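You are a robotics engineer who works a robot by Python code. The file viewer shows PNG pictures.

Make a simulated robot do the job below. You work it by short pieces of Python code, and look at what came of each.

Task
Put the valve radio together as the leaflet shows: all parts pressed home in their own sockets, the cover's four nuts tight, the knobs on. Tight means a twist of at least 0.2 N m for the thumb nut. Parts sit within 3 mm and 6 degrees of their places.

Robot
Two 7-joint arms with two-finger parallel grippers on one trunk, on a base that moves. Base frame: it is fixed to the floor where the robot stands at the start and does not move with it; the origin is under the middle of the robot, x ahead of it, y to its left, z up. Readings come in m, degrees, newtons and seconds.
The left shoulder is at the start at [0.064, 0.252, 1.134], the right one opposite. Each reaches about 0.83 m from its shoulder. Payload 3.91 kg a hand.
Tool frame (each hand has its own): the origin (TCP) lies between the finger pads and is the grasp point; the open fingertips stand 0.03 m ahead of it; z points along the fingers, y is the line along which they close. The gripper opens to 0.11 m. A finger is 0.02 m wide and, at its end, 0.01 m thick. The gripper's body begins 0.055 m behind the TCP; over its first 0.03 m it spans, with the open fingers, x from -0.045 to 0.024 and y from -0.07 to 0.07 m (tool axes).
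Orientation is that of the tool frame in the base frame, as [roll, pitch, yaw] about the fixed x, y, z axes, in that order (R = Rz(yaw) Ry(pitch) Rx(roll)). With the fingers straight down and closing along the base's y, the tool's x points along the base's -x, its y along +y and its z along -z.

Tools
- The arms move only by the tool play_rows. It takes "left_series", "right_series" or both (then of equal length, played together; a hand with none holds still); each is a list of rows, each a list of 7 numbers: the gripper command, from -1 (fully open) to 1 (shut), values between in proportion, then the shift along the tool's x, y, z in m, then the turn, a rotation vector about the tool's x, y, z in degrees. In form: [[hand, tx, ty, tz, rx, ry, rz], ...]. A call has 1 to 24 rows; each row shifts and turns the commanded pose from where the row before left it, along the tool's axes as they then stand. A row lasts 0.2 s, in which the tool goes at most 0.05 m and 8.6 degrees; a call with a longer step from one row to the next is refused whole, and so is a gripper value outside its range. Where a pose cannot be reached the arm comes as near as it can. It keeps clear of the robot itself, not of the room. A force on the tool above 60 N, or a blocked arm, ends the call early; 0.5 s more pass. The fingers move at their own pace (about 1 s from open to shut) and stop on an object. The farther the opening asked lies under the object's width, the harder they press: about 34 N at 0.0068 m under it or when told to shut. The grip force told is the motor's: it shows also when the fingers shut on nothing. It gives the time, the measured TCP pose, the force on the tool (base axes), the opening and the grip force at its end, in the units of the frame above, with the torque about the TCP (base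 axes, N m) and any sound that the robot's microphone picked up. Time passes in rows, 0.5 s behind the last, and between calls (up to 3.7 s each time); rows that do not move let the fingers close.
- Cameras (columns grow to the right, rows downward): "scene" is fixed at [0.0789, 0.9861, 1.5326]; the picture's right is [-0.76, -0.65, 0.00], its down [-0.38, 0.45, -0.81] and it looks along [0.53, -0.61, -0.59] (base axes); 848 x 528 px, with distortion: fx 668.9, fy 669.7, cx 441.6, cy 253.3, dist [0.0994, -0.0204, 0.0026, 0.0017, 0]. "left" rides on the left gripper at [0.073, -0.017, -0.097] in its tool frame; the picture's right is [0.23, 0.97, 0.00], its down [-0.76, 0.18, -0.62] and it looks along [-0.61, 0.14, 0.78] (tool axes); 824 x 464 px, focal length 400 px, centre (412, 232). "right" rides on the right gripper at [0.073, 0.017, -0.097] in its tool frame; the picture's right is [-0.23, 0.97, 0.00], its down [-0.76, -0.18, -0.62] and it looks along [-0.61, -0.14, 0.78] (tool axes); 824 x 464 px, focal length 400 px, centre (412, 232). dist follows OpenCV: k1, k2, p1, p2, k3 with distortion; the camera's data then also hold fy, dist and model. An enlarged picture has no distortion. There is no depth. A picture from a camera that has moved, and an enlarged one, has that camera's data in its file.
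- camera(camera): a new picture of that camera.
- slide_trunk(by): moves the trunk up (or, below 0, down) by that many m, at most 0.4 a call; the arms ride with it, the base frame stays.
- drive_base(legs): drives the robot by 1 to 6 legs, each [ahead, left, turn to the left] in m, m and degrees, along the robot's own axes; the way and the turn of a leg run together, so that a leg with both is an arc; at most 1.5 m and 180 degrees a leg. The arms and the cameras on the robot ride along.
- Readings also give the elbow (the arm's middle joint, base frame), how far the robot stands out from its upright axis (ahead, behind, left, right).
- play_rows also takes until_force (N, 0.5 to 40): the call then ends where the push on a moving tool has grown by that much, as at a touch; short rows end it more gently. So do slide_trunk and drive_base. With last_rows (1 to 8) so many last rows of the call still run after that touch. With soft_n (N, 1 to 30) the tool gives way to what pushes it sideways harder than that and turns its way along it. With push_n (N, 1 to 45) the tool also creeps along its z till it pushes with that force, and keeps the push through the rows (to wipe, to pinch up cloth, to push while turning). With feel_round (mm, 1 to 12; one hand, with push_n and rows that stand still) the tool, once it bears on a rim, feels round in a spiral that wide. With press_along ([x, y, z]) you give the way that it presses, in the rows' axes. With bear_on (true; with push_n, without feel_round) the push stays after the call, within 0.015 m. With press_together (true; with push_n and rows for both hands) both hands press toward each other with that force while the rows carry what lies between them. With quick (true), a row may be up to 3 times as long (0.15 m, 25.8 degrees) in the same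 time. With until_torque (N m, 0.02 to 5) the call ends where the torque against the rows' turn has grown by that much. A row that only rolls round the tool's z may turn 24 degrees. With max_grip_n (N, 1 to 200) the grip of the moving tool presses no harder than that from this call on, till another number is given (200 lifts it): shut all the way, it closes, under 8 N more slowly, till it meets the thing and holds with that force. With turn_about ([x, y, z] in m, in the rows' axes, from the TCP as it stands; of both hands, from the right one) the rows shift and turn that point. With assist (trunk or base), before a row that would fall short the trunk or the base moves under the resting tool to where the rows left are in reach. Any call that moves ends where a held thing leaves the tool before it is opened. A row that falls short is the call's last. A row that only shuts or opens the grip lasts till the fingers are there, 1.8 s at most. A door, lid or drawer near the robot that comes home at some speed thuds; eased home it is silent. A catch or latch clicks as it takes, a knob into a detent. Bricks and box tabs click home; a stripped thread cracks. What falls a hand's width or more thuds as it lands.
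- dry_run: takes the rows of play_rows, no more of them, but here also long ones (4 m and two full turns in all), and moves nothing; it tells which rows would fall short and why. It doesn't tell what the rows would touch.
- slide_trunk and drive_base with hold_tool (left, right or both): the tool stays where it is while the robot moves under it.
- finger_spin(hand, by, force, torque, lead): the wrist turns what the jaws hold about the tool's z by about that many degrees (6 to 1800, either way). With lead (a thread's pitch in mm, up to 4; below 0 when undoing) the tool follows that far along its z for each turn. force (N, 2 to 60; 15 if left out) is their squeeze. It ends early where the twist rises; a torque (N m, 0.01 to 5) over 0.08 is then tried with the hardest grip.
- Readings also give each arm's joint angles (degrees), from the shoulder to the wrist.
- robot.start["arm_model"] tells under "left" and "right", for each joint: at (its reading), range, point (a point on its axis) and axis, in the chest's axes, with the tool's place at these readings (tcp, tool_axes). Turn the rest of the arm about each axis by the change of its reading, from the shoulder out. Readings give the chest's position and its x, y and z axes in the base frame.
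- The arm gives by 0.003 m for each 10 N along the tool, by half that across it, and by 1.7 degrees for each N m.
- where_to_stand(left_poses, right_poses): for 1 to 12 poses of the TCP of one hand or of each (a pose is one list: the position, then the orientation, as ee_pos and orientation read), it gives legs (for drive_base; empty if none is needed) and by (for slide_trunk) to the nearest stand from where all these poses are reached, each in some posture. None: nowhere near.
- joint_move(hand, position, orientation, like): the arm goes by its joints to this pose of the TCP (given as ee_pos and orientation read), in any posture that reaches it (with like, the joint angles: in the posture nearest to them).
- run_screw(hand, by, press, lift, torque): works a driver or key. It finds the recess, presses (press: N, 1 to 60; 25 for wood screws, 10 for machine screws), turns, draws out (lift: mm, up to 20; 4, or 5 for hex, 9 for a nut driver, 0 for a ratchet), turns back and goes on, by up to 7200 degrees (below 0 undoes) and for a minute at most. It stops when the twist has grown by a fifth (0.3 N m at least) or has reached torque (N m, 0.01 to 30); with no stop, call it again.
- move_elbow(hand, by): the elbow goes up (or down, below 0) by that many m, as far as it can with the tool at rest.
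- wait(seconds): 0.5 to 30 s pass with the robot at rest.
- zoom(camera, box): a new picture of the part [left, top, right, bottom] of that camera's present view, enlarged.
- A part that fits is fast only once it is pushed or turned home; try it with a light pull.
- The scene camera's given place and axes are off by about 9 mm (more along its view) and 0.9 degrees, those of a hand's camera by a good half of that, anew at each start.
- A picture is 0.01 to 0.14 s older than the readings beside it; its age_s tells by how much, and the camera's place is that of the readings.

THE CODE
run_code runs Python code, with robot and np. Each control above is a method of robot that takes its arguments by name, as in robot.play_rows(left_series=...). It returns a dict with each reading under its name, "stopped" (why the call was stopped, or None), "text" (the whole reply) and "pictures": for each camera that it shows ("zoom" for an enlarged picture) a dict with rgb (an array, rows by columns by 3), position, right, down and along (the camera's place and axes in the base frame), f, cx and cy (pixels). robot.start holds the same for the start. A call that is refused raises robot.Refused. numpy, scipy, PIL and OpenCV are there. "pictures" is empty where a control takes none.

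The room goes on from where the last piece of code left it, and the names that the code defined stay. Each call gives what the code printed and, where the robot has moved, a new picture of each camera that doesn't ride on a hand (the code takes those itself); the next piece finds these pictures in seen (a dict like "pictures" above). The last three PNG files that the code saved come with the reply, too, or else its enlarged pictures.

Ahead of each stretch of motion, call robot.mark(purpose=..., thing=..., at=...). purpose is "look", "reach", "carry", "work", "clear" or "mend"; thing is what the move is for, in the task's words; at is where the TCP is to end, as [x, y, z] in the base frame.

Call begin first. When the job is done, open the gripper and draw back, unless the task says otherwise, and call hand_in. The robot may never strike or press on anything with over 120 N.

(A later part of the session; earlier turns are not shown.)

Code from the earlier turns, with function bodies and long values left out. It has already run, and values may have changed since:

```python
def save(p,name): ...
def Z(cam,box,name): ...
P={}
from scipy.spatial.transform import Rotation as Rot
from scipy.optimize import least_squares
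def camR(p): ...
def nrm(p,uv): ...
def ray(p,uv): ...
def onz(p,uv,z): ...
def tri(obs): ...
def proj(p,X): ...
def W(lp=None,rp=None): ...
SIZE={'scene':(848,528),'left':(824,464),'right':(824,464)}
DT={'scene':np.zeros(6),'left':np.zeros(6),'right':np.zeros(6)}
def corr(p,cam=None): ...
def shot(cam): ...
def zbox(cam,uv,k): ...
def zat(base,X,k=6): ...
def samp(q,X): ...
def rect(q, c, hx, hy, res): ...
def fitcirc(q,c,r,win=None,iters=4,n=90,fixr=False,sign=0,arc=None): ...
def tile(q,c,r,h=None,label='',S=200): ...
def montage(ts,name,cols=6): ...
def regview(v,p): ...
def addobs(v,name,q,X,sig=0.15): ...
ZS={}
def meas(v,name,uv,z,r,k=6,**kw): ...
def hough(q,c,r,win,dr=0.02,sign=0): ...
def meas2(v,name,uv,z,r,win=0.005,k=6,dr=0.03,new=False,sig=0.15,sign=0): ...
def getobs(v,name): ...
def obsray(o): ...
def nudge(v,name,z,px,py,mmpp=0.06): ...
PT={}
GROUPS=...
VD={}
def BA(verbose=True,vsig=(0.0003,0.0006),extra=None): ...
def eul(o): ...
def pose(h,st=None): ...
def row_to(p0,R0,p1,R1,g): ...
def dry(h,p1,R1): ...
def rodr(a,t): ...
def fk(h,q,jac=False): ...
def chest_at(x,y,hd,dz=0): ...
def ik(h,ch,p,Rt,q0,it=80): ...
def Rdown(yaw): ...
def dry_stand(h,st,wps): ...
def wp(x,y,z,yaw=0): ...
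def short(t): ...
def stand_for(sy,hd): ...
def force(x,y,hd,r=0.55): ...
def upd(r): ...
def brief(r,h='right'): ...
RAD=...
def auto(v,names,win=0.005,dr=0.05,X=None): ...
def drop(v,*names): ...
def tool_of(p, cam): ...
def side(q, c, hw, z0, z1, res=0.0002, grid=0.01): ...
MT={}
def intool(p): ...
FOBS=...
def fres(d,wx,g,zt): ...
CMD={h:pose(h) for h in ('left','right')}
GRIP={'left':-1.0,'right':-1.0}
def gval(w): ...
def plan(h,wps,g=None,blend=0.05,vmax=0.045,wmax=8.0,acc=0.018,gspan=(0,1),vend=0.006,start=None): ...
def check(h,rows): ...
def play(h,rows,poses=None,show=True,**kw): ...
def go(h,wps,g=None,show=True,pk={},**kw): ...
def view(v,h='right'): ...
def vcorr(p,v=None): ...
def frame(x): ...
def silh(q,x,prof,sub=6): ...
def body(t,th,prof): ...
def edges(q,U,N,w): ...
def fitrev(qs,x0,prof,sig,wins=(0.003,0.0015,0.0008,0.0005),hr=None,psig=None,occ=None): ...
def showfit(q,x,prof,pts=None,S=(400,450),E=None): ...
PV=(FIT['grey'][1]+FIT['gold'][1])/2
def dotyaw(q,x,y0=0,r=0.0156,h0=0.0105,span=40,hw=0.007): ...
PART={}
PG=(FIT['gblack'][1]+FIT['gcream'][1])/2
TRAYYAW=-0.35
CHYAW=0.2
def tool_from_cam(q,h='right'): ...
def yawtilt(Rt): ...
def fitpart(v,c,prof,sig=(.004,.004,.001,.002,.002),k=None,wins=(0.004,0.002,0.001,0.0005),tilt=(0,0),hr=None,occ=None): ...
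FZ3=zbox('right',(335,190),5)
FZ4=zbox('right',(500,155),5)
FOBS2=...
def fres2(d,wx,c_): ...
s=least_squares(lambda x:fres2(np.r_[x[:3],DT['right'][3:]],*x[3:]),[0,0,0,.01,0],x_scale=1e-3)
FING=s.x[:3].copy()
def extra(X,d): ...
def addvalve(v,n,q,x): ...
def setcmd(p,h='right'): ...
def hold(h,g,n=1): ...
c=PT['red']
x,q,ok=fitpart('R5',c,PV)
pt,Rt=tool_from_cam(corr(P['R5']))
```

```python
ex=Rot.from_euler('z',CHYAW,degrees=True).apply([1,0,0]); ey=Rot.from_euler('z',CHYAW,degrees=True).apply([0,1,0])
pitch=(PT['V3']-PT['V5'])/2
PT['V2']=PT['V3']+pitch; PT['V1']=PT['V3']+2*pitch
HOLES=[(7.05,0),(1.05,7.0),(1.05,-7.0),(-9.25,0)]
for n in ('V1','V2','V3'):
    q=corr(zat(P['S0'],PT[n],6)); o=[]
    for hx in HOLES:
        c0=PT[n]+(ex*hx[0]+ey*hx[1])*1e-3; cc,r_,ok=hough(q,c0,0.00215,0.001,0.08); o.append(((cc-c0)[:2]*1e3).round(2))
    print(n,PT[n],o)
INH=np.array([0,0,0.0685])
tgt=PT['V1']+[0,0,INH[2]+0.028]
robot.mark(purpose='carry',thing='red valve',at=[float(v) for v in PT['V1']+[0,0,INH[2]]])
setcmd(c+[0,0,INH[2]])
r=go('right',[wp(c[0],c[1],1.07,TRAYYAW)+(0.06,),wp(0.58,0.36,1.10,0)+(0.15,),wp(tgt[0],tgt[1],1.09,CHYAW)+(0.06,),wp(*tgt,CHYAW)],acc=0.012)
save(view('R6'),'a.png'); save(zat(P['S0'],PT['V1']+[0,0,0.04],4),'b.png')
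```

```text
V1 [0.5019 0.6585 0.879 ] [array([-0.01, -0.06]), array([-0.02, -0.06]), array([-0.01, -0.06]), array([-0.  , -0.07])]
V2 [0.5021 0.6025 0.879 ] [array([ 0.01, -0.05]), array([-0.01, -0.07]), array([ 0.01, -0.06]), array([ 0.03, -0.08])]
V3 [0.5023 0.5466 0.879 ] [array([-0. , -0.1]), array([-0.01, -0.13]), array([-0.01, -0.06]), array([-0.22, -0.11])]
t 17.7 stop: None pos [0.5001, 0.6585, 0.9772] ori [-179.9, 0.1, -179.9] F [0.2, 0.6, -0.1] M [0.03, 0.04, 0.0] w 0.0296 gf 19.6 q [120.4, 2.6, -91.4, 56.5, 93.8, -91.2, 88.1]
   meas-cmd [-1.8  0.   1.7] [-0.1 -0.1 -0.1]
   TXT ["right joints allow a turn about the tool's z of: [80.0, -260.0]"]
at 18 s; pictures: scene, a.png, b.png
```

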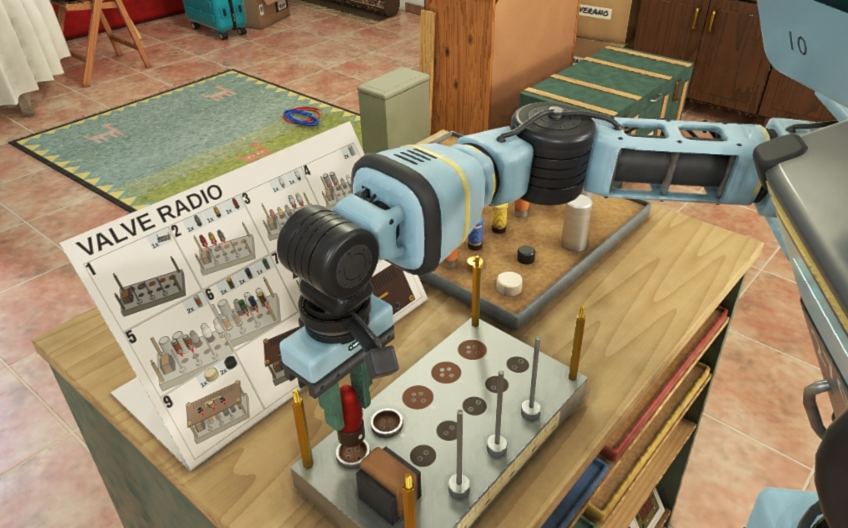

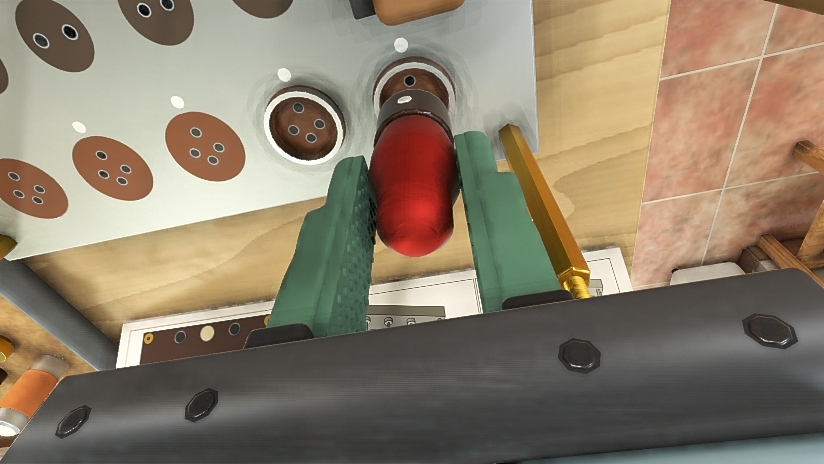

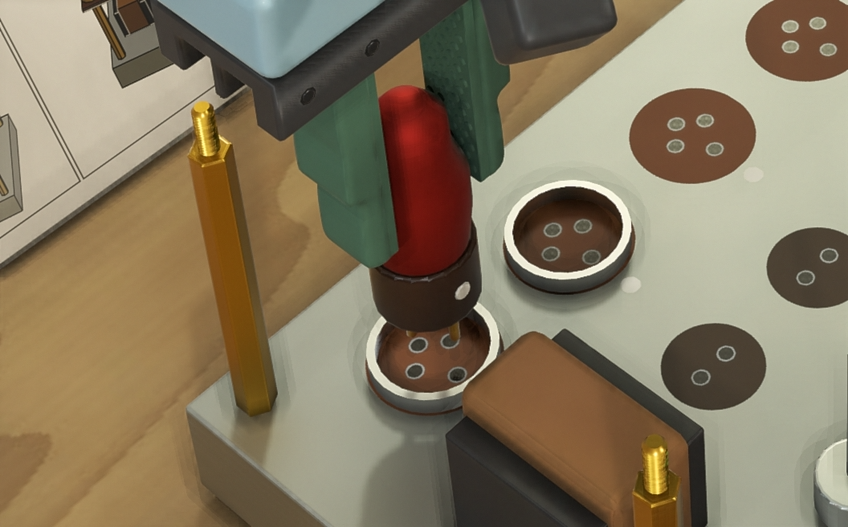

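```python
for i in range(1,6):
    PT[f'D{i}']=PT[f'V{i}']-ex*0.02535; RAD[f'D{i}']=0.00305
    for j,hx in enumerate(HOLES): PT[f'H{i}{j}']=PT[f'V{i}']+(ex*hx[0]+ey*hx[1])*1e-3; RAD[f'H{i}{j}']=0.00215
def locate(v,names,win=0.003,minok=0.7,tiles=None):
    p=corr(P[v]); w,h=SIZE[p['cam']]; dirs=[]; zs=[]
    for n in names:
        X0=PT[n]; uv=proj(p,X0)[0]
        if not(3<uv[0]<w-3 and 3<uv[1]<h-3): continue
        rad=(RAD[n]+win)/np.linalg.norm(X0-p['position'])*p['f']*1.15
        q=None
        for z_ in zs:
            u=proj(z_,X0)[0]; m=rad*z_['f']/p['f']
            if m<u[0]<w-m and m<u[1]<h-m: q=z_
        if q is None: q=corr(zbox(p['cam'],uv,float(np.clip(h/2/rad,1,4)))); zs.append(q)
        cc,r_,ok=hough(q,X0,RAD[n],win,0.03 if RAD[n]>0.004 else 0.06)
        if tiles is not None: tiles.append(tile(q,cc,r_,h=max(1.5*r_,.006),label=f'{n} {r_*1e3:.2f} {ok:.2f}'))
        if ok>=minok: d_=(cc-q['position'])@camR(q); dirs.append((n,d_[:2]/d_[2]))
    def f(e):
        Rm=Rot.from_rotvec(e[3:]).as_matrix()@camR(p); r=[]
        for n,nn in dirs: c_=(PT[n]-p['position']-e[:3])@Rm; r+=list((c_[:2]/c_[2]-nn)*c_[2]/0.0001)
        return np.r_[r,e[:3]/0.001,e[3:]/0.002]
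    sol=least_squares(f,np.zeros(6),loss='soft_l1',x_scale=1e-3); VD[v]=sol.x
    print('locate',v,(sol.x[:3]*1e3).round(2),np.degrees(sol.x[3:]).round(2),{n:round(float(np.hypot(*sol.fun[2*i:2*i+2]))*0.1,2) for i,(n,_) in enumerate(dirs)})
    return dirs
def heldfit(v,prof,inh,scene=True,hrs=None,name='a.png',tsig=0.02):
    p=vcorr(P[v],v); pt,Rt=tool_from_cam(p); c0=pt+Rt.apply(inh); x0=np.r_[c0,np.radians(yawtilt(Rt)[:2])]
    t,th,U,N=silh(p,x0,prof); ext=U.max(0)-U.min(0)+30; zp=zbox('right',(U.max(0)+U.min(0))/2,float(np.clip(min(824/ext[0],464/ext[1]),1,6))); qs=[vcorr(zp,v)]; hr=[None]
    if scene: qs.append(corr(zat(P['S0'],c0+[0,0,np.array(prof)[:,0].max()/2],5))); hr.append(hrs)
    x,_,data,ok=fitrev(qs,x0,prof,[.002,.002,.001,tsig,tsig],wins=(0.002,0.001,0.0005),hr=hr)
    montage([showfit(q,x,prof) for q in qs],name)
    print('part',x[:3],'tilt',np.degrees(x[3:]).round(2),'ok',round(ok,2),'in hand',(Rt.inv().apply(x[:3]-pt)*1e3).round(2),'tool',pt,yawtilt(Rt).round(2))
    return x,qs,pt,Rt
tl=[]; locate('R6',['V3','V4','V5','C3','C4','D1','D2','D3','D4','H13'],tiles=tl); montage(tl,'b.png')
x,qs,pt,Rt=heldfit('R6',PV,INH,scene=False,name='c.png'); print('off',(x[:3]-PT['V1'])*1e3)
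x,qs,pt,Rt=heldfit('R6',PV,INH,hrs=(0,0.035)); print('off',(x[:3]-PT['V1'])*1e3,'dot',dotyaw(qs[0],x)[:2],dotyaw(qs[1],x,span=30)[:2])
```

```text
locate R6 [ 0.79  0.17 -0.59] [ 0.   -0.02 -0.03] {'V3': 0.04, 'V4': 0.02, 'V5': 0.02, 'C3': 0.07, 'D1': 0.01, 'D2': 0.02, 'D3': 0.06, 'D4': 0.12, 'H13': 0.05}
part [0.5012 0.6584 0.9092] tilt [-0.19  0.24] ok 0.81 in hand [ 0.3  -0.07 68.28] tool [0.5015 0.6587 0.9775] [-0.16  0.06  0.14]
off [-0.6999 -0.0671 30.2097]
part [0.5014 0.6583 0.9094] tilt [-0.31 -0.14] ok 0.74 in hand [ 0.06 -0.16 68.05] tool [0.5015 0.6587 0.9775] [-0.16  0.06  0.14]
off [-0.4643 -0.1576 30.4387] dot (np.float64(-0.5021594385459878), np.float64(0.011433190570451654)) (np.float64(0.5311638168780917), np.float64(0.011662226512226483))
at 18 s; pictures: b.png, c.png, a.png
```

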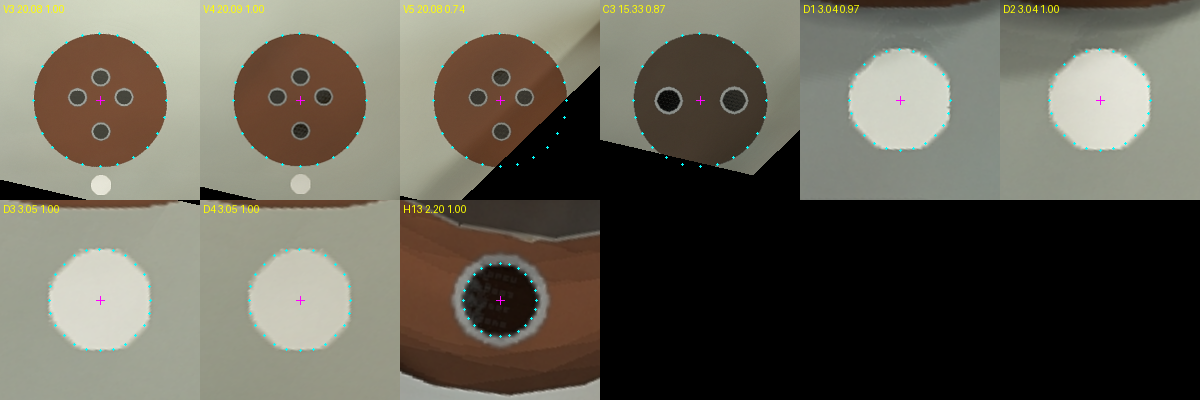

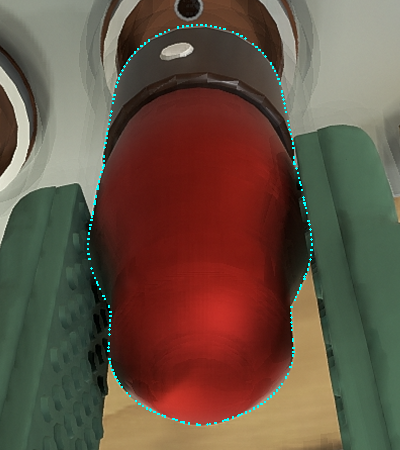

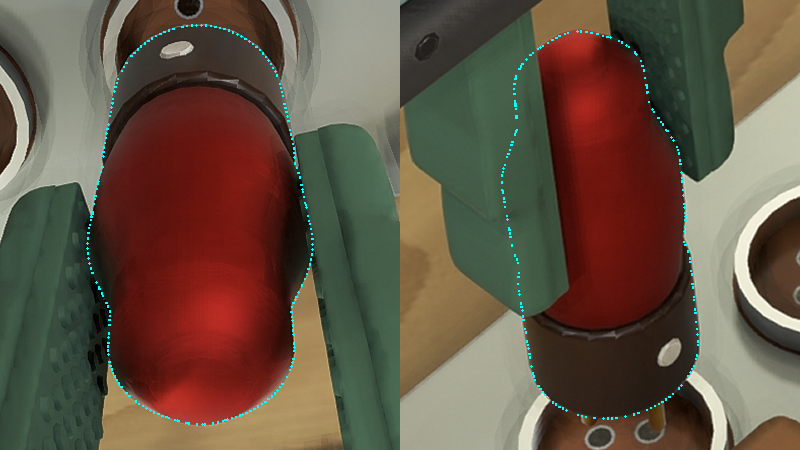

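```python
def shift(h,d,**kw):
    p,Rr=CMD[h]; return go(h,[(p+np.array(d),Rr)],**kw)
r=shift('right',[0.0006,0.0002,-0.0148],vmax=0.008,acc=0.006,vend=0.003)
view('R7'); locate('R7',['V3','V4','D1','D2','D3','D4']); x,qs,pt,Rt=heldfit('R7',PV,INH,hrs=(0,0.035)); print('off',(x[:3]-PT['V1'])*1e3)
save(zat(P['S0'],PT['V1']+[0,0,0.01],6),'b.png')
```

```text
t 18.8 stop: None pos [0.5021, 0.6588, 0.9638] ori [-179.8, 0.0, -179.9] F [-0.8, 0.4, -1.0] M [0.02, 0.0, -0.02] w 0.0296 gf 19.6 q [118.9, 2.6, -91.8, 56.5, 92.9, -90.1, 88.1]
   meas-cmd [-0.4  0.1  3.1] [-0.2 -0.  -0.1]
   TXT ["right joints allow a turn about the tool's z of: [80.0, -260.0]"]
locate R7 [-0.08 -0.38 -0.83] [ 0.03 -0.   -0.03] {'V3': 0.07, 'V4': 0.04, 'D1': 0.02, 'D2': 0.01, 'D3': 0.02, 'D4': 0.07}
part [0.5013 0.6586 0.8939] tilt [-0.29  0.11] ok 0.74 in hand [ 0.34 -0.06 68.06] tool [0.5017 0.6589 0.962 ] [-0.24  0.07  0.13]
off [-0.5358  0.0758 14.8963]
at 19 s; pictures: scene, a.png, b.png
```

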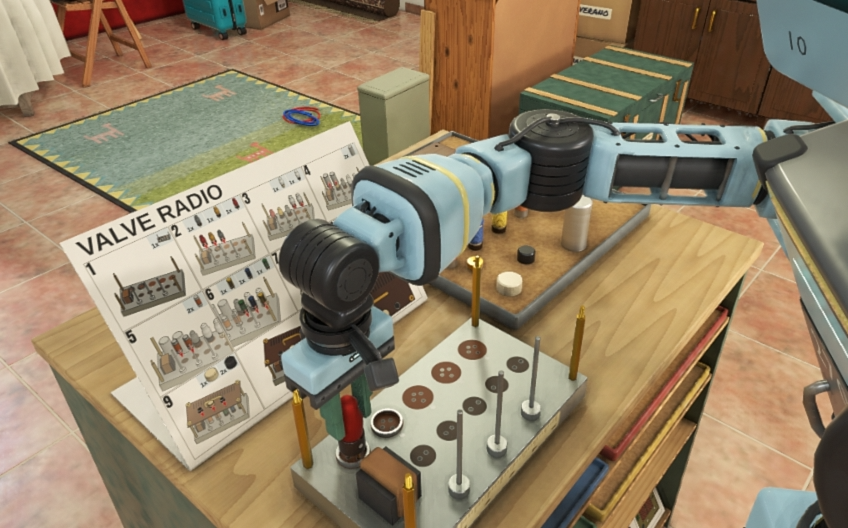

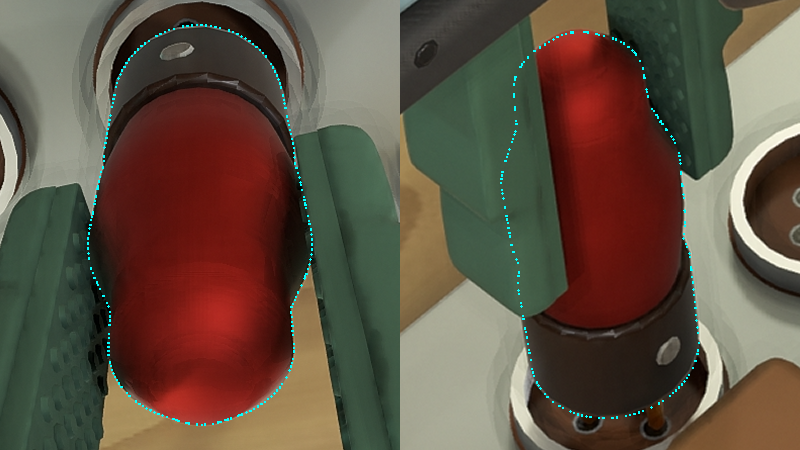

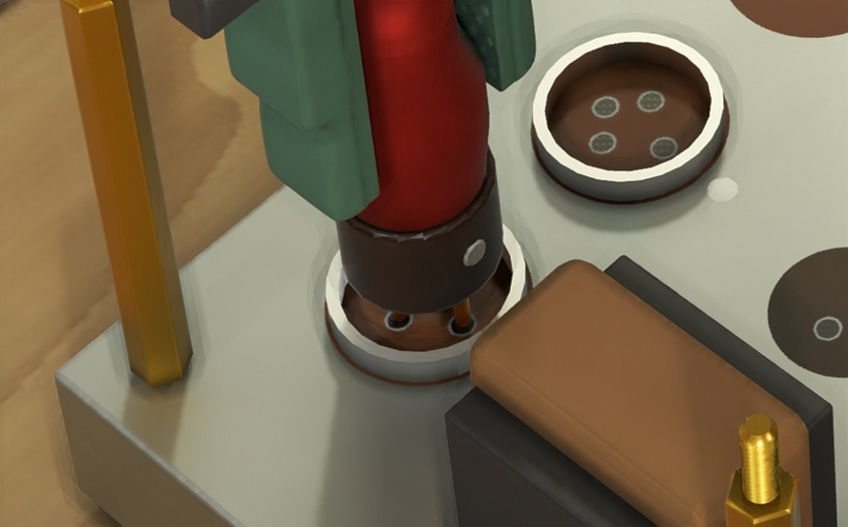

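```python
def wrows(h,ds,g=None):
    Rr=CMD[h][1]; return [[GRIP[h] if g is None else float(g)]+[float(v) for v in Rr.inv().apply(d)]+[0,0,0] for d in ds]
robot.mark(purpose='work',thing='red valve',at=[float(v) for v in PT['V1']+[0,0,0.068]])
r=play('right',wrows('right',[[0.0004,0,-0.0015]]+[[0,0,-0.002]]*9),until_force=12)
view('R8'); locate('R8',['V3','V4','D1','D2','D3','D4']); x,qs,pt,Rt=heldfit('R8',PV,INH,hrs=(0.008,0.035)); print('off',(x[:3]-PT['V1'])*1e3)
save(zat(P['S0'],PT['V1']+[0,0,0.05],4),'b.png')
```

```text
t 21.3 stop: stopped in row 10 (right hand): the force on the tool changed by as much as was asked; the commanded pose now lies on the row's line, as far along as the tool got pos [0.5021, 0.6592, 0.9501] ori [180.0, 0.0, -179.9] F [0.0, -0.1, -4.7] M [0.02, 0.04, 0.0] w 0.0296 gf 19.3 q [117.6, 2.8, -91.7, 56.7, 91.8, -89.1, 88.1]
   meas-cmd [-0.8  0.5  8.9] [ 0.  -0.  -0.1]
   TXT ["right joints allow a turn about the tool's z of: [80.0, -260.0]", "stopped in row 10 (right hand): the force on the tool changed by as much as was asked; the commanded pose now lies on the row's line, as far along as the tool got"]
locate R8 [-0.42 -0.2   0.26] [ 0.01  0.   -0.14] {'V3': 0.07, 'V4': 0.05, 'D1': 0.04, 'D2': 0.01, 'D3': 0.02, 'D4': 0.06}
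part [0.5015 0.6587 0.881 ] tilt [0.13 1.09] ok 0.75 in hand [ 0.97  0.13 68.41] tool [0.5025 0.6587 0.9494] [-0.05  0.01  0.18]
off [-0.326   0.2414  1.9592]
at 21 s; pictures: scene, a.png, b.png
```

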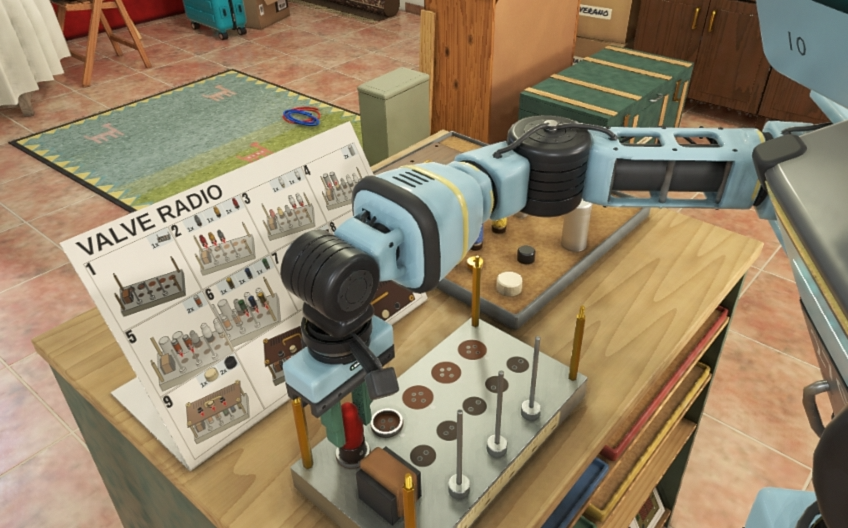

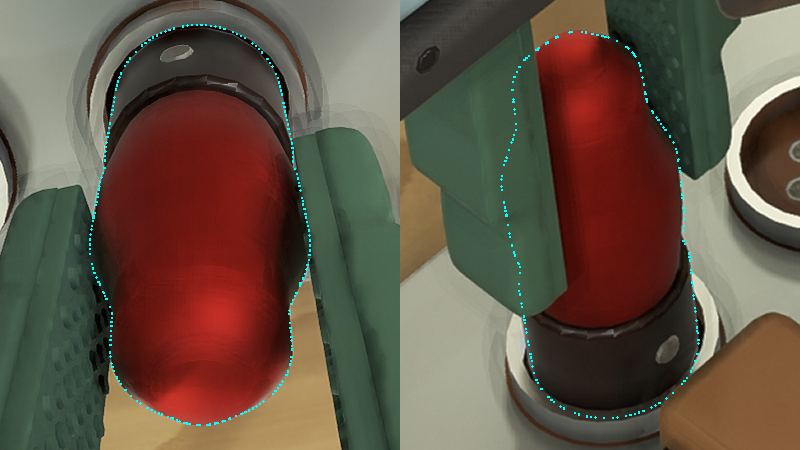

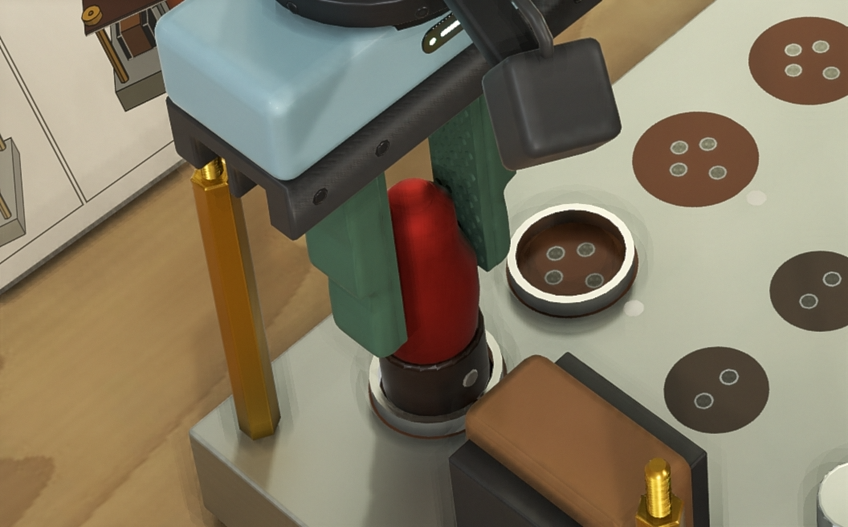

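```python
r=play('right',hold('right',1,6),push_n=20)
view('R9'); locate('R9',['V3','V4','D1','D2','D3','D4']); x,qs,pt,Rt=heldfit('R9',PV,INH,hrs=(0.008,0.035),tsig=0.003); print('off',(x[:3]-PT['V1'])*1e3)
save(zat(P['S0'],PT['V1']+[0,0,0.05],4),'b.png')
```

```text
t 22.6 stop: None pos [0.5023, 0.6589, 0.9478] ori [179.9, 0.3, -179.9] F [0.5, -0.7, 20.0] M [-0.17, -0.07, 0.02] w 0.0296 gf 20.1 q [117.2, 2.7, -91.7, 56.6, 91.2, -88.9, 88.2]
   meas-cmd [ 0.2 -0.3 -2.3] [ 0.1 -0.3  0. ]
   TXT ["right joints allow a turn about the tool's z of: [80.0, -260.0]", 'heard: snap']
locate R9 [-0.46 -0.09 -0.04] [-0.02 -0.01 -0.11] {'V3': 0.07, 'V4': 0.06, 'D1': 0.01, 'D2': 0.03, 'D3': 0.03, 'D4': 0.05}
part [0.502  0.6586 0.8797] tilt [ 0.11 -0.22] ok 0.7 in hand [ 0.2  -0.07 68.08] tool [0.5019 0.6585 0.9477] [ 0.14 -0.26  0.12]
off [0.1647 0.1391 0.6689]
at 23 s; pictures: scene, a.png, b.png
```

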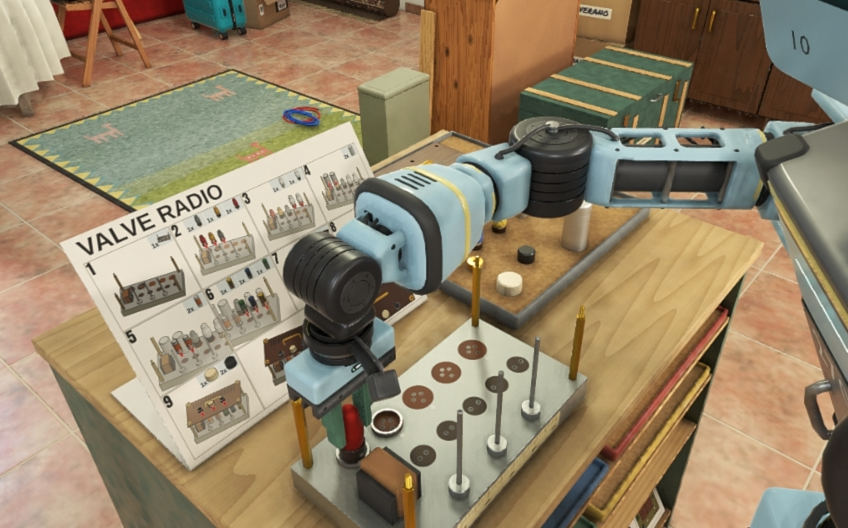

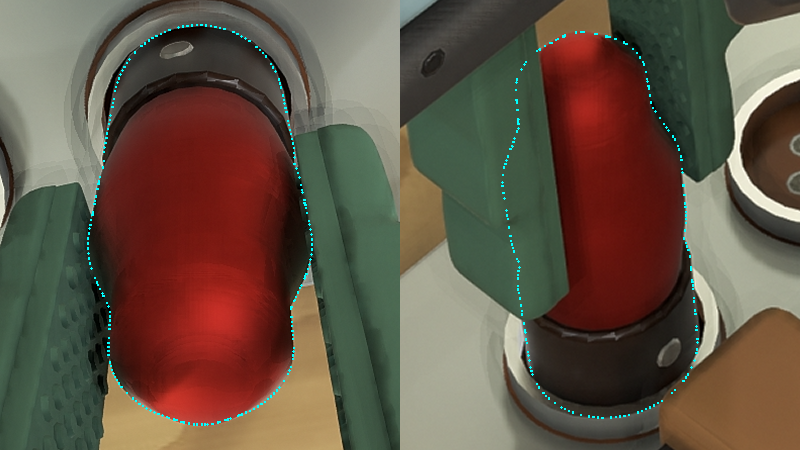

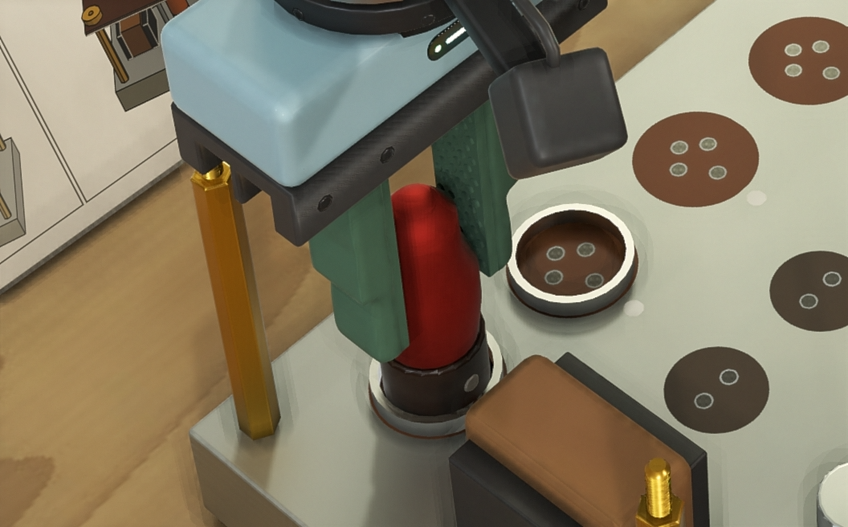

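```python
def fl(v): return [float(a) for a in v]
def go(h,wps,g=None,pre=None,post=None,show=True,pk={},**kw):
    pre=pre or []; post=post or []; g_old=GRIP[h]
    if pre: GRIP[h]=pre[-1][0]
    rows,poses=plan(h,wps,g,**kw)
    if len(pre)+len(rows)+len(post)>24:
        for acc,vend in ((0.016,0.006),(0.02,0.007),(0.025,0.008)):
            k2=dict(kw); k2.update(vmax=0.0495,wmax=8.5,acc=acc,vend=vend); r2,_=plan(h,wps,g,**k2)
            if len(pre)+len(r2)+len(post)<=24: rows=r2; break
    GRIP[h]=g_old; rows=pre+rows+post
    t=check(h,rows)
    if 'every row is in reach' not in t: raise RuntimeError(t)
    if len(rows)>24: print('NOTE rows',len(rows))
    for i in range(0,len(rows),24):
        r=play(h,rows[i:i+24],show=show,**pk)
        if r['stopped']: break
    return r
def leave_to(thing,c,top,w_rel,w_next,yaw=TRAYYAW,zsafe=1.06,via=(0.57,0.33),zend=None):
    p=CMD['right'][0]; y0=yawtilt(CMD['right'][1])[2]; zp=zend or top+0.045
    robot.mark(purpose='reach',thing=thing,at=fl([c[0],c[1],zp]))
    return go('right',[wp(p[0],p[1],zsafe+0.01,y0)+(0.03,),wp(via[0],via[1],zsafe,(y0+yaw)/2)+(0.15,),wp(c[0],c[1],max(zp+0.04,1.02),yaw)+(0.035,),wp(c[0],c[1],zp,yaw)],g=gval(w_next),gspan=(0.3,0.7))
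def release(thing,w):
    robot.mark(purpose='clear',thing=thing,at=fl(CMD['right'][0]))
    return play('right',hold('right',gval(w),1))
def sight(v,c,prof,name='a.png',**kw):
    view(v); x,q,ok=fitpart(v,c,prof,**kw); pt,Rt=tool_from_cam(corr(P[v])); showfit(q,x,prof).save(name)
    print('seen',v,'err',((x[:3]-c)*1e3).round(2),'tilt',np.degrees(x[3:]).round(2),'ok',round(ok,2),'rel',((x[:3]-pt)*1e3).round(2),yawtilt(Rt).round(2)); return x[:3]-pt,x,q
CMD['right']=(pt,Rdown(CHYAW))
release('red valve',0.042)
r=leave_to('gold valve',PT['gold'],PT['gold'][2]+0.079,0.042,0.046)
rel,x,q=sight('R10',PT['gold'],PV); save(zat(P['S0'],PT['V1']+[0,0,0.04],4),'b.png')
```

```text
t 24.0 stop: None pos [0.5025, 0.6592, 0.9481] ori [180.0, 0.2, -179.9] F [0.2, 0.3, 0.3] M [-0.03, 0.0, 0.02] w 0.0424 gf 0.0 q [117.2, 2.8, -91.4, 56.8, 91.1, -89.2, 88.3]
   meas-cmd [0.6 0.7 0.4] [ 0.  -0.2 -0.1]
   TXT ["right joints allow a turn about the tool's z of: [80.0, -260.0]"]
t 29.0 stop: None pos [0.7309, -0.0562, 0.9717] ori [-180.0, 0.0, 179.5] F [-0.2, 0.5, 0.4] M [0.02, -0.02, -0.04] w 0.0455 gf 0.1 q [108.2, 85.6, -77.7, 63.0, 87.5, -93.7, 12.2]
   meas-cmd [ -1.2   1.  -11.4] [-0.    0.   -0.15]
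   TXT ["right joints allow a turn about the tool's z of: [160.0, -180.0]"]
seen R10 err [ 0.5   0.2  -0.21] tilt [-0.02  0.03] ok 0.92 rel [   0.66   -1.04 -111.6 ] [ 0.02  0.15 -0.38]
at 29 s; pictures: scene, a.png, b.png
```

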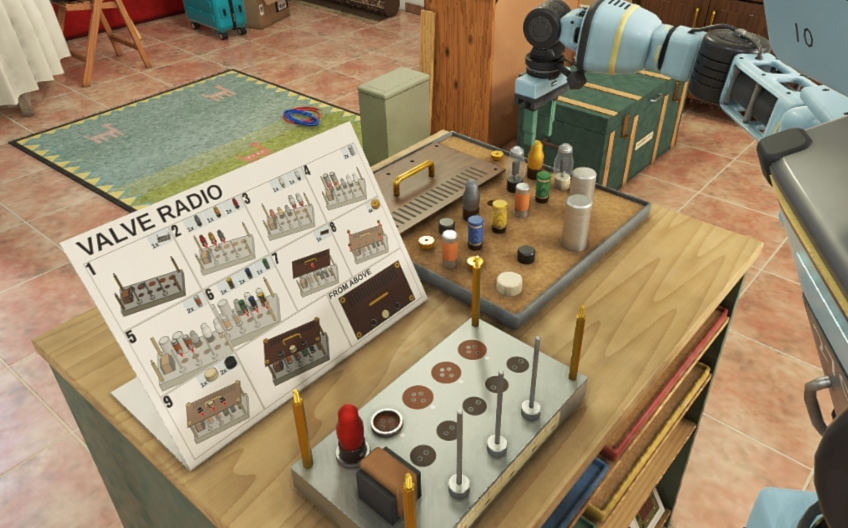

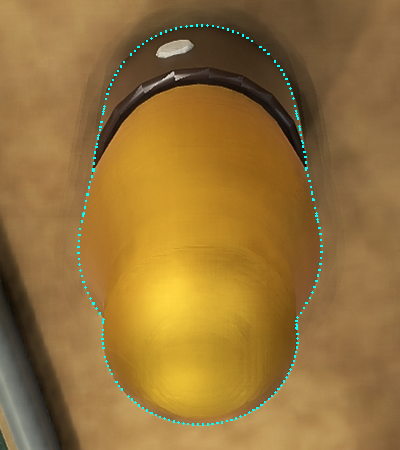

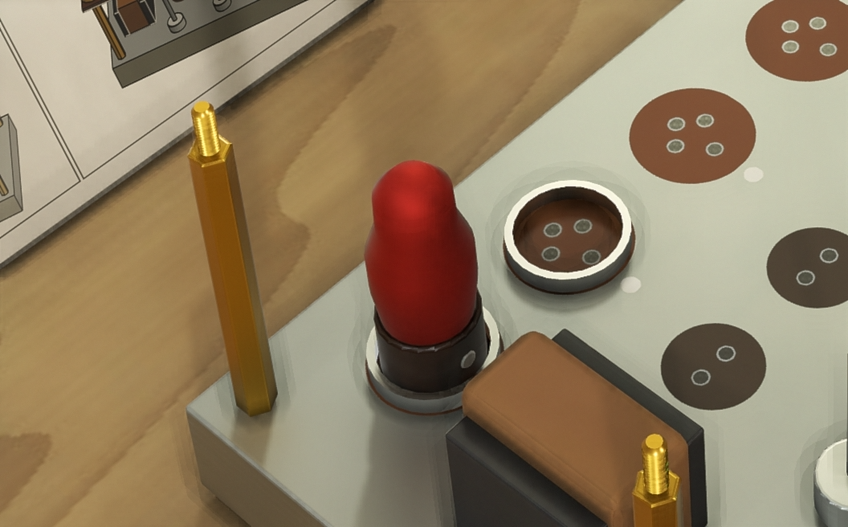

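```python
print(r['text'])
r=upd(robot.wait(seconds=0.5)); print(r['text'])
rel,x,q=sight('R11',PT['gold'],PV)
```

```text
t: 29.0
left_ee_pos: [0.0575, 0.806, 1.201]
left_orientation: [-180.0, 0.0, -145.5]
left_wrist_force: [-0.3, 0.4, -0.4]
left_moment: [0.03, 0.01, 0.0]
left_gripper_width: 0.1103
left_finger_force: 0.1
left_joint angles: [26.3, 115.0, 34.1, 119.9, 129.7, -103.4, 42.6]
left_elbow: [-0.2378, 0.8253, 1.299]
right_ee_pos: [0.7309, -0.0562, 0.9717]
right_orientation: [-180.0, 0.0, 179.5]
right_wrist_force: [-0.2, 0.5, 0.4]
right_moment: [0.02, -0.02, -0.04]
right_gripper_width: 0.0455
right_finger_force: 0.1
right_joint angles: [108.2, 85.6, -77.7, 63.0, 87.5, -93.7, 12.2]
right_elbow: [0.4253, -0.0905, 1.1426]
right joints allow a turn about the tool's z of: [160.0, -180.0]
trunk travel left (down, up): [-0.402, 0.112]
robot x, y, heading: [-0.0028, 0.3238, 34.5]
stands out: [0.44, 0.288, 0.626, 0.787]
chest position: [0.0368, 0.3504, 1.1534]
chest axes: [[0.742, 0.5069, -0.4387], [-0.5641, 0.8257, 0.0], [0.3622, 0.2474, 0.8986]]
t: 29.5
left_ee_pos: [0.0575, 0.806, 1.2009]
left_orientation: [-180.0, 0.0, -145.5]
left_wrist_force: [-0.9, 0.1, 0.2]
left_mean force: [0.0, 0.1, 0.1]
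left_moment: [0.01, 0.0, 0.03]
left_gripper_width: 0.1103
left_finger_force: 0.1
left_joint angles: [26.3, 115.0, 34.1, 119.9, 129.7, -103.4, 42.6]
left_elbow: [-0.2378, 0.8253, 1.299]
right_ee_pos: [0.7309, -0.0561, 0.9717]
right_orientation: [-180.0, 0.0, 179.5]
right_wrist_force: [-0.4, 0.0, -0.2]
right_mean force: [-0.7, 0.0, -0.24]
right_moment: [-0.01, 0.01, 0.03]
right_gripper_width: 0.0455
right_finger_force: 0.1
right_joint angles: [108.2, 85.6, -77.7, 63.1, 87.4, -93.7, 12.2]
right_elbow: [0.4253, -0.0905, 1.1426]
trunk travel left (down, up): [-0.408, 0.107]
robot x, y, heading: [-0.0028, 0.3238, 34.5]
stands out: [0.44, 0.288, 0.626, 0.787]
chest position: [0.0369, 0.3504, 1.1534]
chest axes: [[0.742, 0.5069, -0.4387], [-0.5641, 0.8257, 0.0], [0.3622, 0.2475, 0.8986]]
seen R11 err [ 0.54  0.22 -0.29] tilt [-0.01  0.04] ok 0.92 rel [   0.67   -1.18 -111.7 ] [ 0.    0.13 -0.39]
at 30 s; pictures: scene, a.png
```

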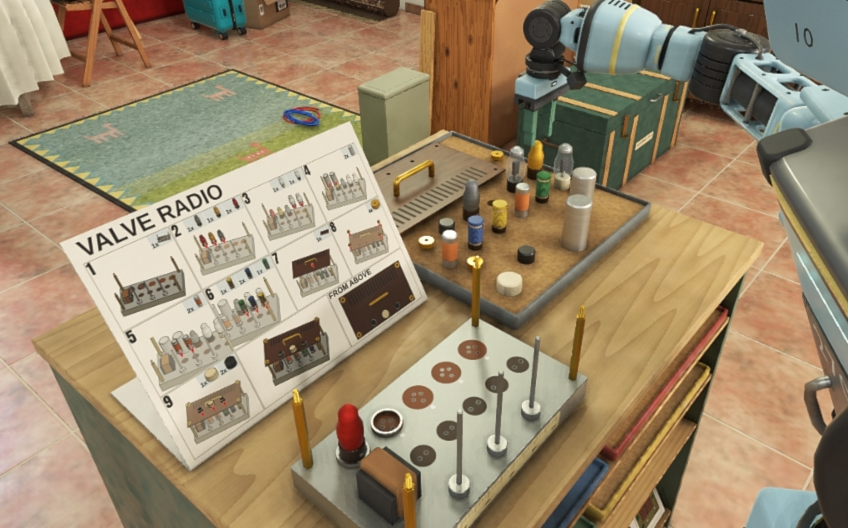

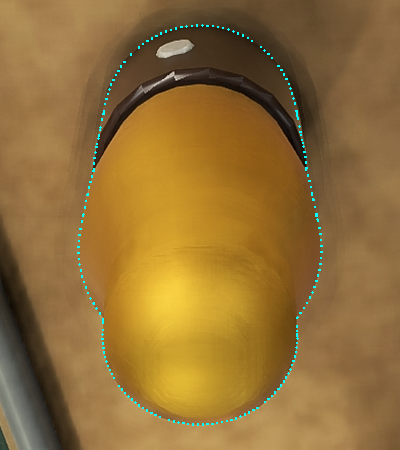

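```python
def descend(thing,c,rel,gh,w,yaw=TRAYYAW,**kw):
    setcmd(np.array(c)-rel); robot.mark(purpose='reach',thing=thing,at=fl(np.array(c)+[0,0,gh]))
    return go('right',[wp(c[0],c[1],c[2]+gh,yaw)],g=gval(w),vmax=0.025,acc=0.014,vend=0.005,**kw)
descend('gold valve',PT['gold'],rel,0.063,0.042)
rel,x,q=sight('R12',PT['gold'],PV)
```

```text
t 31.1 stop: None pos [0.7317, -0.0569, 0.9233] ori [179.8, 0.2, 180.0] F [-0.1, -0.1, -0.7] M [0.0, 0.02, -0.02] w 0.0425 gf 0.2 q [105.3, 85.9, -81.4, 63.2, 90.8, -86.8, 11.6]
   meas-cmd [-0.4  0.3  1.2] [ 0.2  -0.2   0.35]
   TXT ["right joints allow a turn about the tool's z of: [160.0, -180.0]"]
seen R12 err [0.8  0.98 0.77] tilt [-0.02  0.03] ok 0.89 rel [ -0.28  -1.87 -63.05] [ 0.2  -0.07  0.18]
at 31 s; pictures: scene, a.png
```

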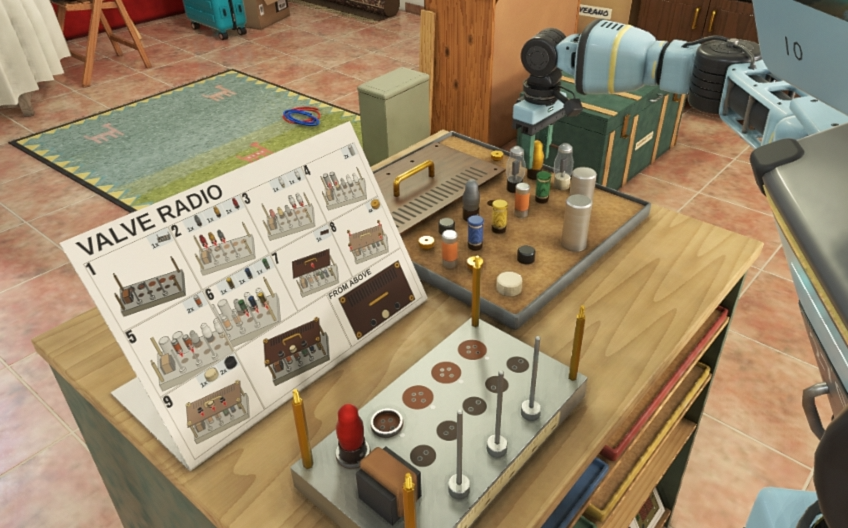

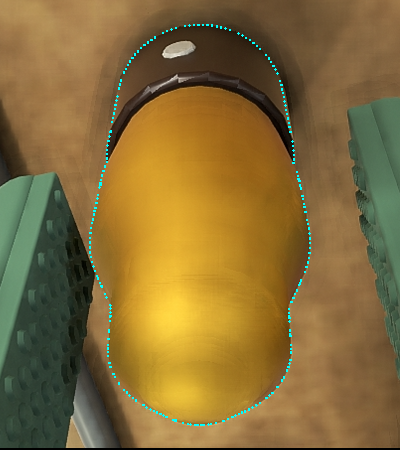

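```python
def grab(rel,force,v,c,prof,dz=0,**kw):
    d=np.array([rel[0],rel[1],dz]); rows=(wrows('right',[d]) if np.linalg.norm(d)>0.0006 else [])+hold('right',1,1)
    r=play('right',rows,max_grip_n=force); rel,x,q=sight(v,c,prof,**kw)
    pt,Rt=tool_from_cam(corr(P[v])); inh=Rt.inv().apply(x[:3]-pt); print('in hand',(inh*1e3).round(2)); setcmd(np.array(c)-rel); return inh,x,q
INH,x,q=grab(rel,22,'R13',PT['gold'],PV); print(dotyaw(q,x)[:2])
```

```text
t 32.0 stop: None pos [0.7327, -0.0572, 0.9232] ori [179.8, 0.2, 179.9] F [-1.3, 0.2, 0.4] M [-0.03, 0.0, 0.03] w 0.0296 gf 19.9 q [105.2, 85.9, -81.3, 62.8, 90.8, -86.8, 11.2]
   meas-cmd [0.9 1.9 1.1] [ 0.2  -0.2   0.25]
   TXT ["right joints allow a turn about the tool's z of: [160.0, -180.0]"]
seen R13 err [ 1.35 -0.47  1.56] tilt [0.07 0.05] ok 0.85 rel [ -0.21   0.03 -62.84] [ 0.22 -0.15  0.03]
in hand [ 0.37 -0.21 62.84]
(np.float64(-0.7130734330364703), np.float64(0.011478494370693973))
at 32 s; pictures: scene, a.png
```

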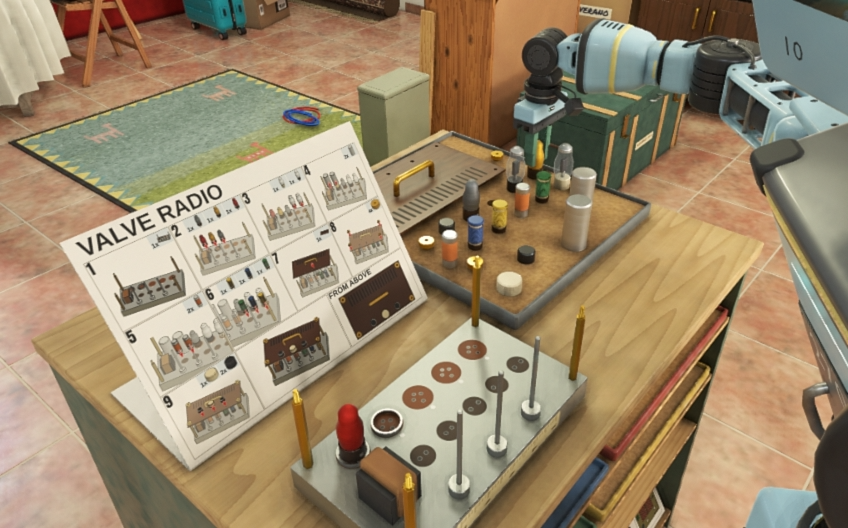

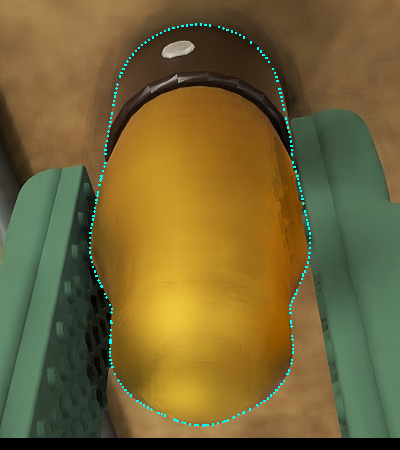

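```python
def carry(thing,dest,inh,hover=0.02,yaw=CHYAW,zc=None,via=(0.58,0.33)):
    p=CMD['right'][0]; y0=yawtilt(CMD['right'][1])[2]; tgt=np.array(dest)-Rdown(yaw).apply(inh); zc=zc or 1.025+inh[2]
    robot.mark(purpose='carry',thing=thing,at=fl(tgt))
    return go('right',[wp(p[0],p[1],zc-0.025,y0)+(0.05,),wp(via[0],via[1],zc,(y0+yaw)/2)+(0.15,),wp(tgt[0],tgt[1],zc-0.005,yaw)+(0.04,),wp(tgt[0],tgt[1],tgt[2]+hover,yaw)],acc=0.012,vend=0.005)
def over(v,dest,prof,inh,feats,hrs=(0,0.035),scene=True,tsig=0.01,name='a.png'):
    view(v); locate(v,feats); x,qs,pt,Rt=heldfit(v,prof,inh,scene=scene,hrs=hrs,tsig=tsig,name=name); off=x[:3]-dest; print('off',(off*1e3).round(2)); setcmd(pt); return off,x,qs
r=carry('gold valve',PT['V2'],INH)
off,x,qs=over('R14',PT['V2'],PV,INH,['V3','V4','V5','D1','D2','D3','D4','D5']); print(dotyaw(qs[0],x)[:2],dotyaw(qs[1],x,span=30)[:2])
```

```text
t 37.0 stop: None pos [0.4991, 0.599, 0.9631] ori [-179.9, 0.0, -179.6] F [0.7, 1.0, -2.8] M [0.02, -0.02, -0.01] w 0.0296 gf 19.9 q [119.3, 15.4, -90.0, 76.7, 91.8, -91.1, 95.3]
   meas-cmd [-3.4 -3.7  1.3] [-0.1 -0.   0.2]
   TXT ["right joints allow a turn about the tool's z of: [80.0, -260.0]"]
locate R14 [-0.78 -0.11 -0.1 ] [-0.03  0.01 -0.03] {'V3': 0.05, 'V4': 0.05, 'V5': 0.07, 'D1': 0.01, 'D2': 0.04, 'D3': 0.02, 'D4': 0.04, 'D5': 0.06}
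part [0.5001 0.5986 0.8995] tilt [0.13 0.26] ok 0.83 in hand [ 0.62  0.17 62.54] tool [0.5007 0.5985 0.962 ] [-0.05 -0.02  0.47]
off [-1.99 -3.92 20.51]
(np.float64(0.31023472557819787), np.float64(0.012004806696582642)) (np.float64(-0.22225284821755054), np.float64(0.011825034913634663))
at 37 s; pictures: scene, a.png
```

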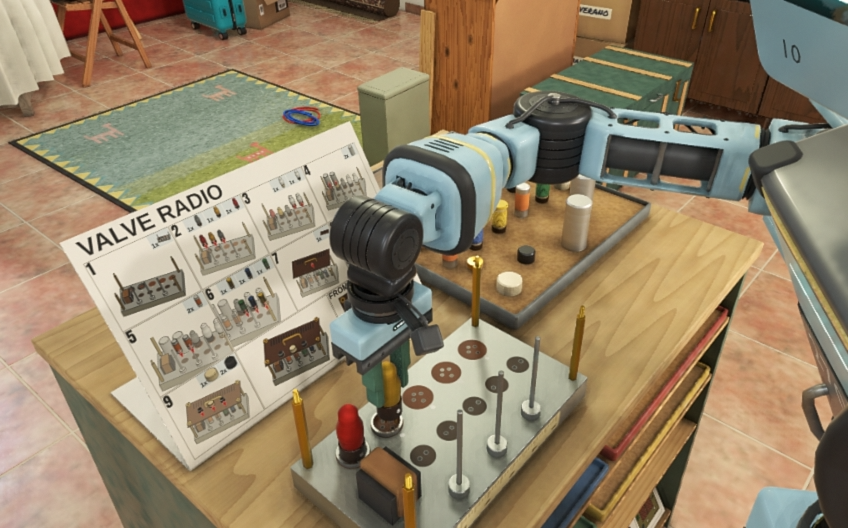

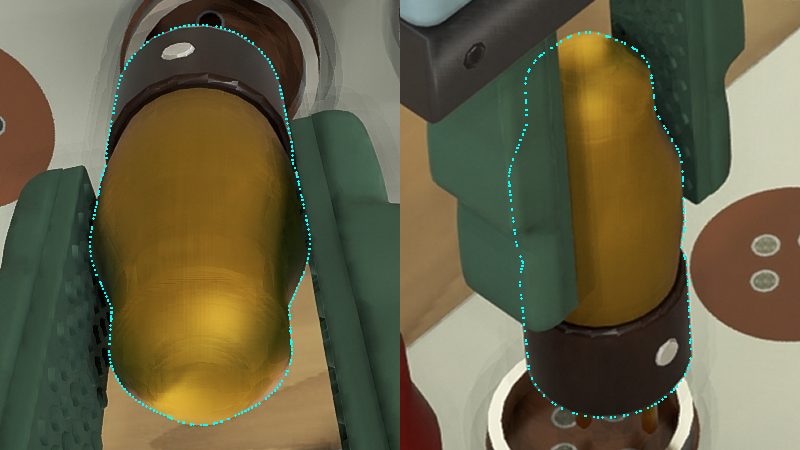

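```python
def fine(off,hto):
    d=np.array([-off[0],-off[1],hto-off[2]]); return play('right',wrows('right',[d*0.6,d*0.4]))
FV=['V3','V4','V5','D1','D2','D3','D4','D5']
fine(off,0.0148)
off,x,qs=over('R15',PT['V2'],PV,INH,FV)
```

```text
t 37.8 stop: None pos [0.5022, 0.603, 0.9567] ori [-179.8, 0.0, -179.6] F [-0.2, 0.1, 0.4] M [0.04, -0.01, 0.02] w 0.0296 gf 20.0 q [118.7, 14.5, -90.2, 75.1, 91.4, -90.7, 94.5]
   meas-cmd [-0.5  0.6  0.4] [-0.2 -0.   0.2]
   TXT ["right joints allow a turn about the tool's z of: [80.0, -260.0]"]
locate R15 [-0.57 -0.83  0.14] [-0.04 -0.   -0.06] {'V3': 0.07, 'V4': 0.06, 'V5': 0.06, 'D1': 0.01, 'D2': 0.02, 'D3': 0.02, 'D4': 0.05, 'D5': 0.07}
part [0.5019 0.6031 0.8931] tilt [0.03 0.39] ok 0.81 in hand [ 0.6   0.1  62.74] tool [0.5025 0.6032 0.9558] [-0.13 -0.01  0.48]
off [-0.17  0.59 14.05]
at 38 s; pictures: scene, a.png
```

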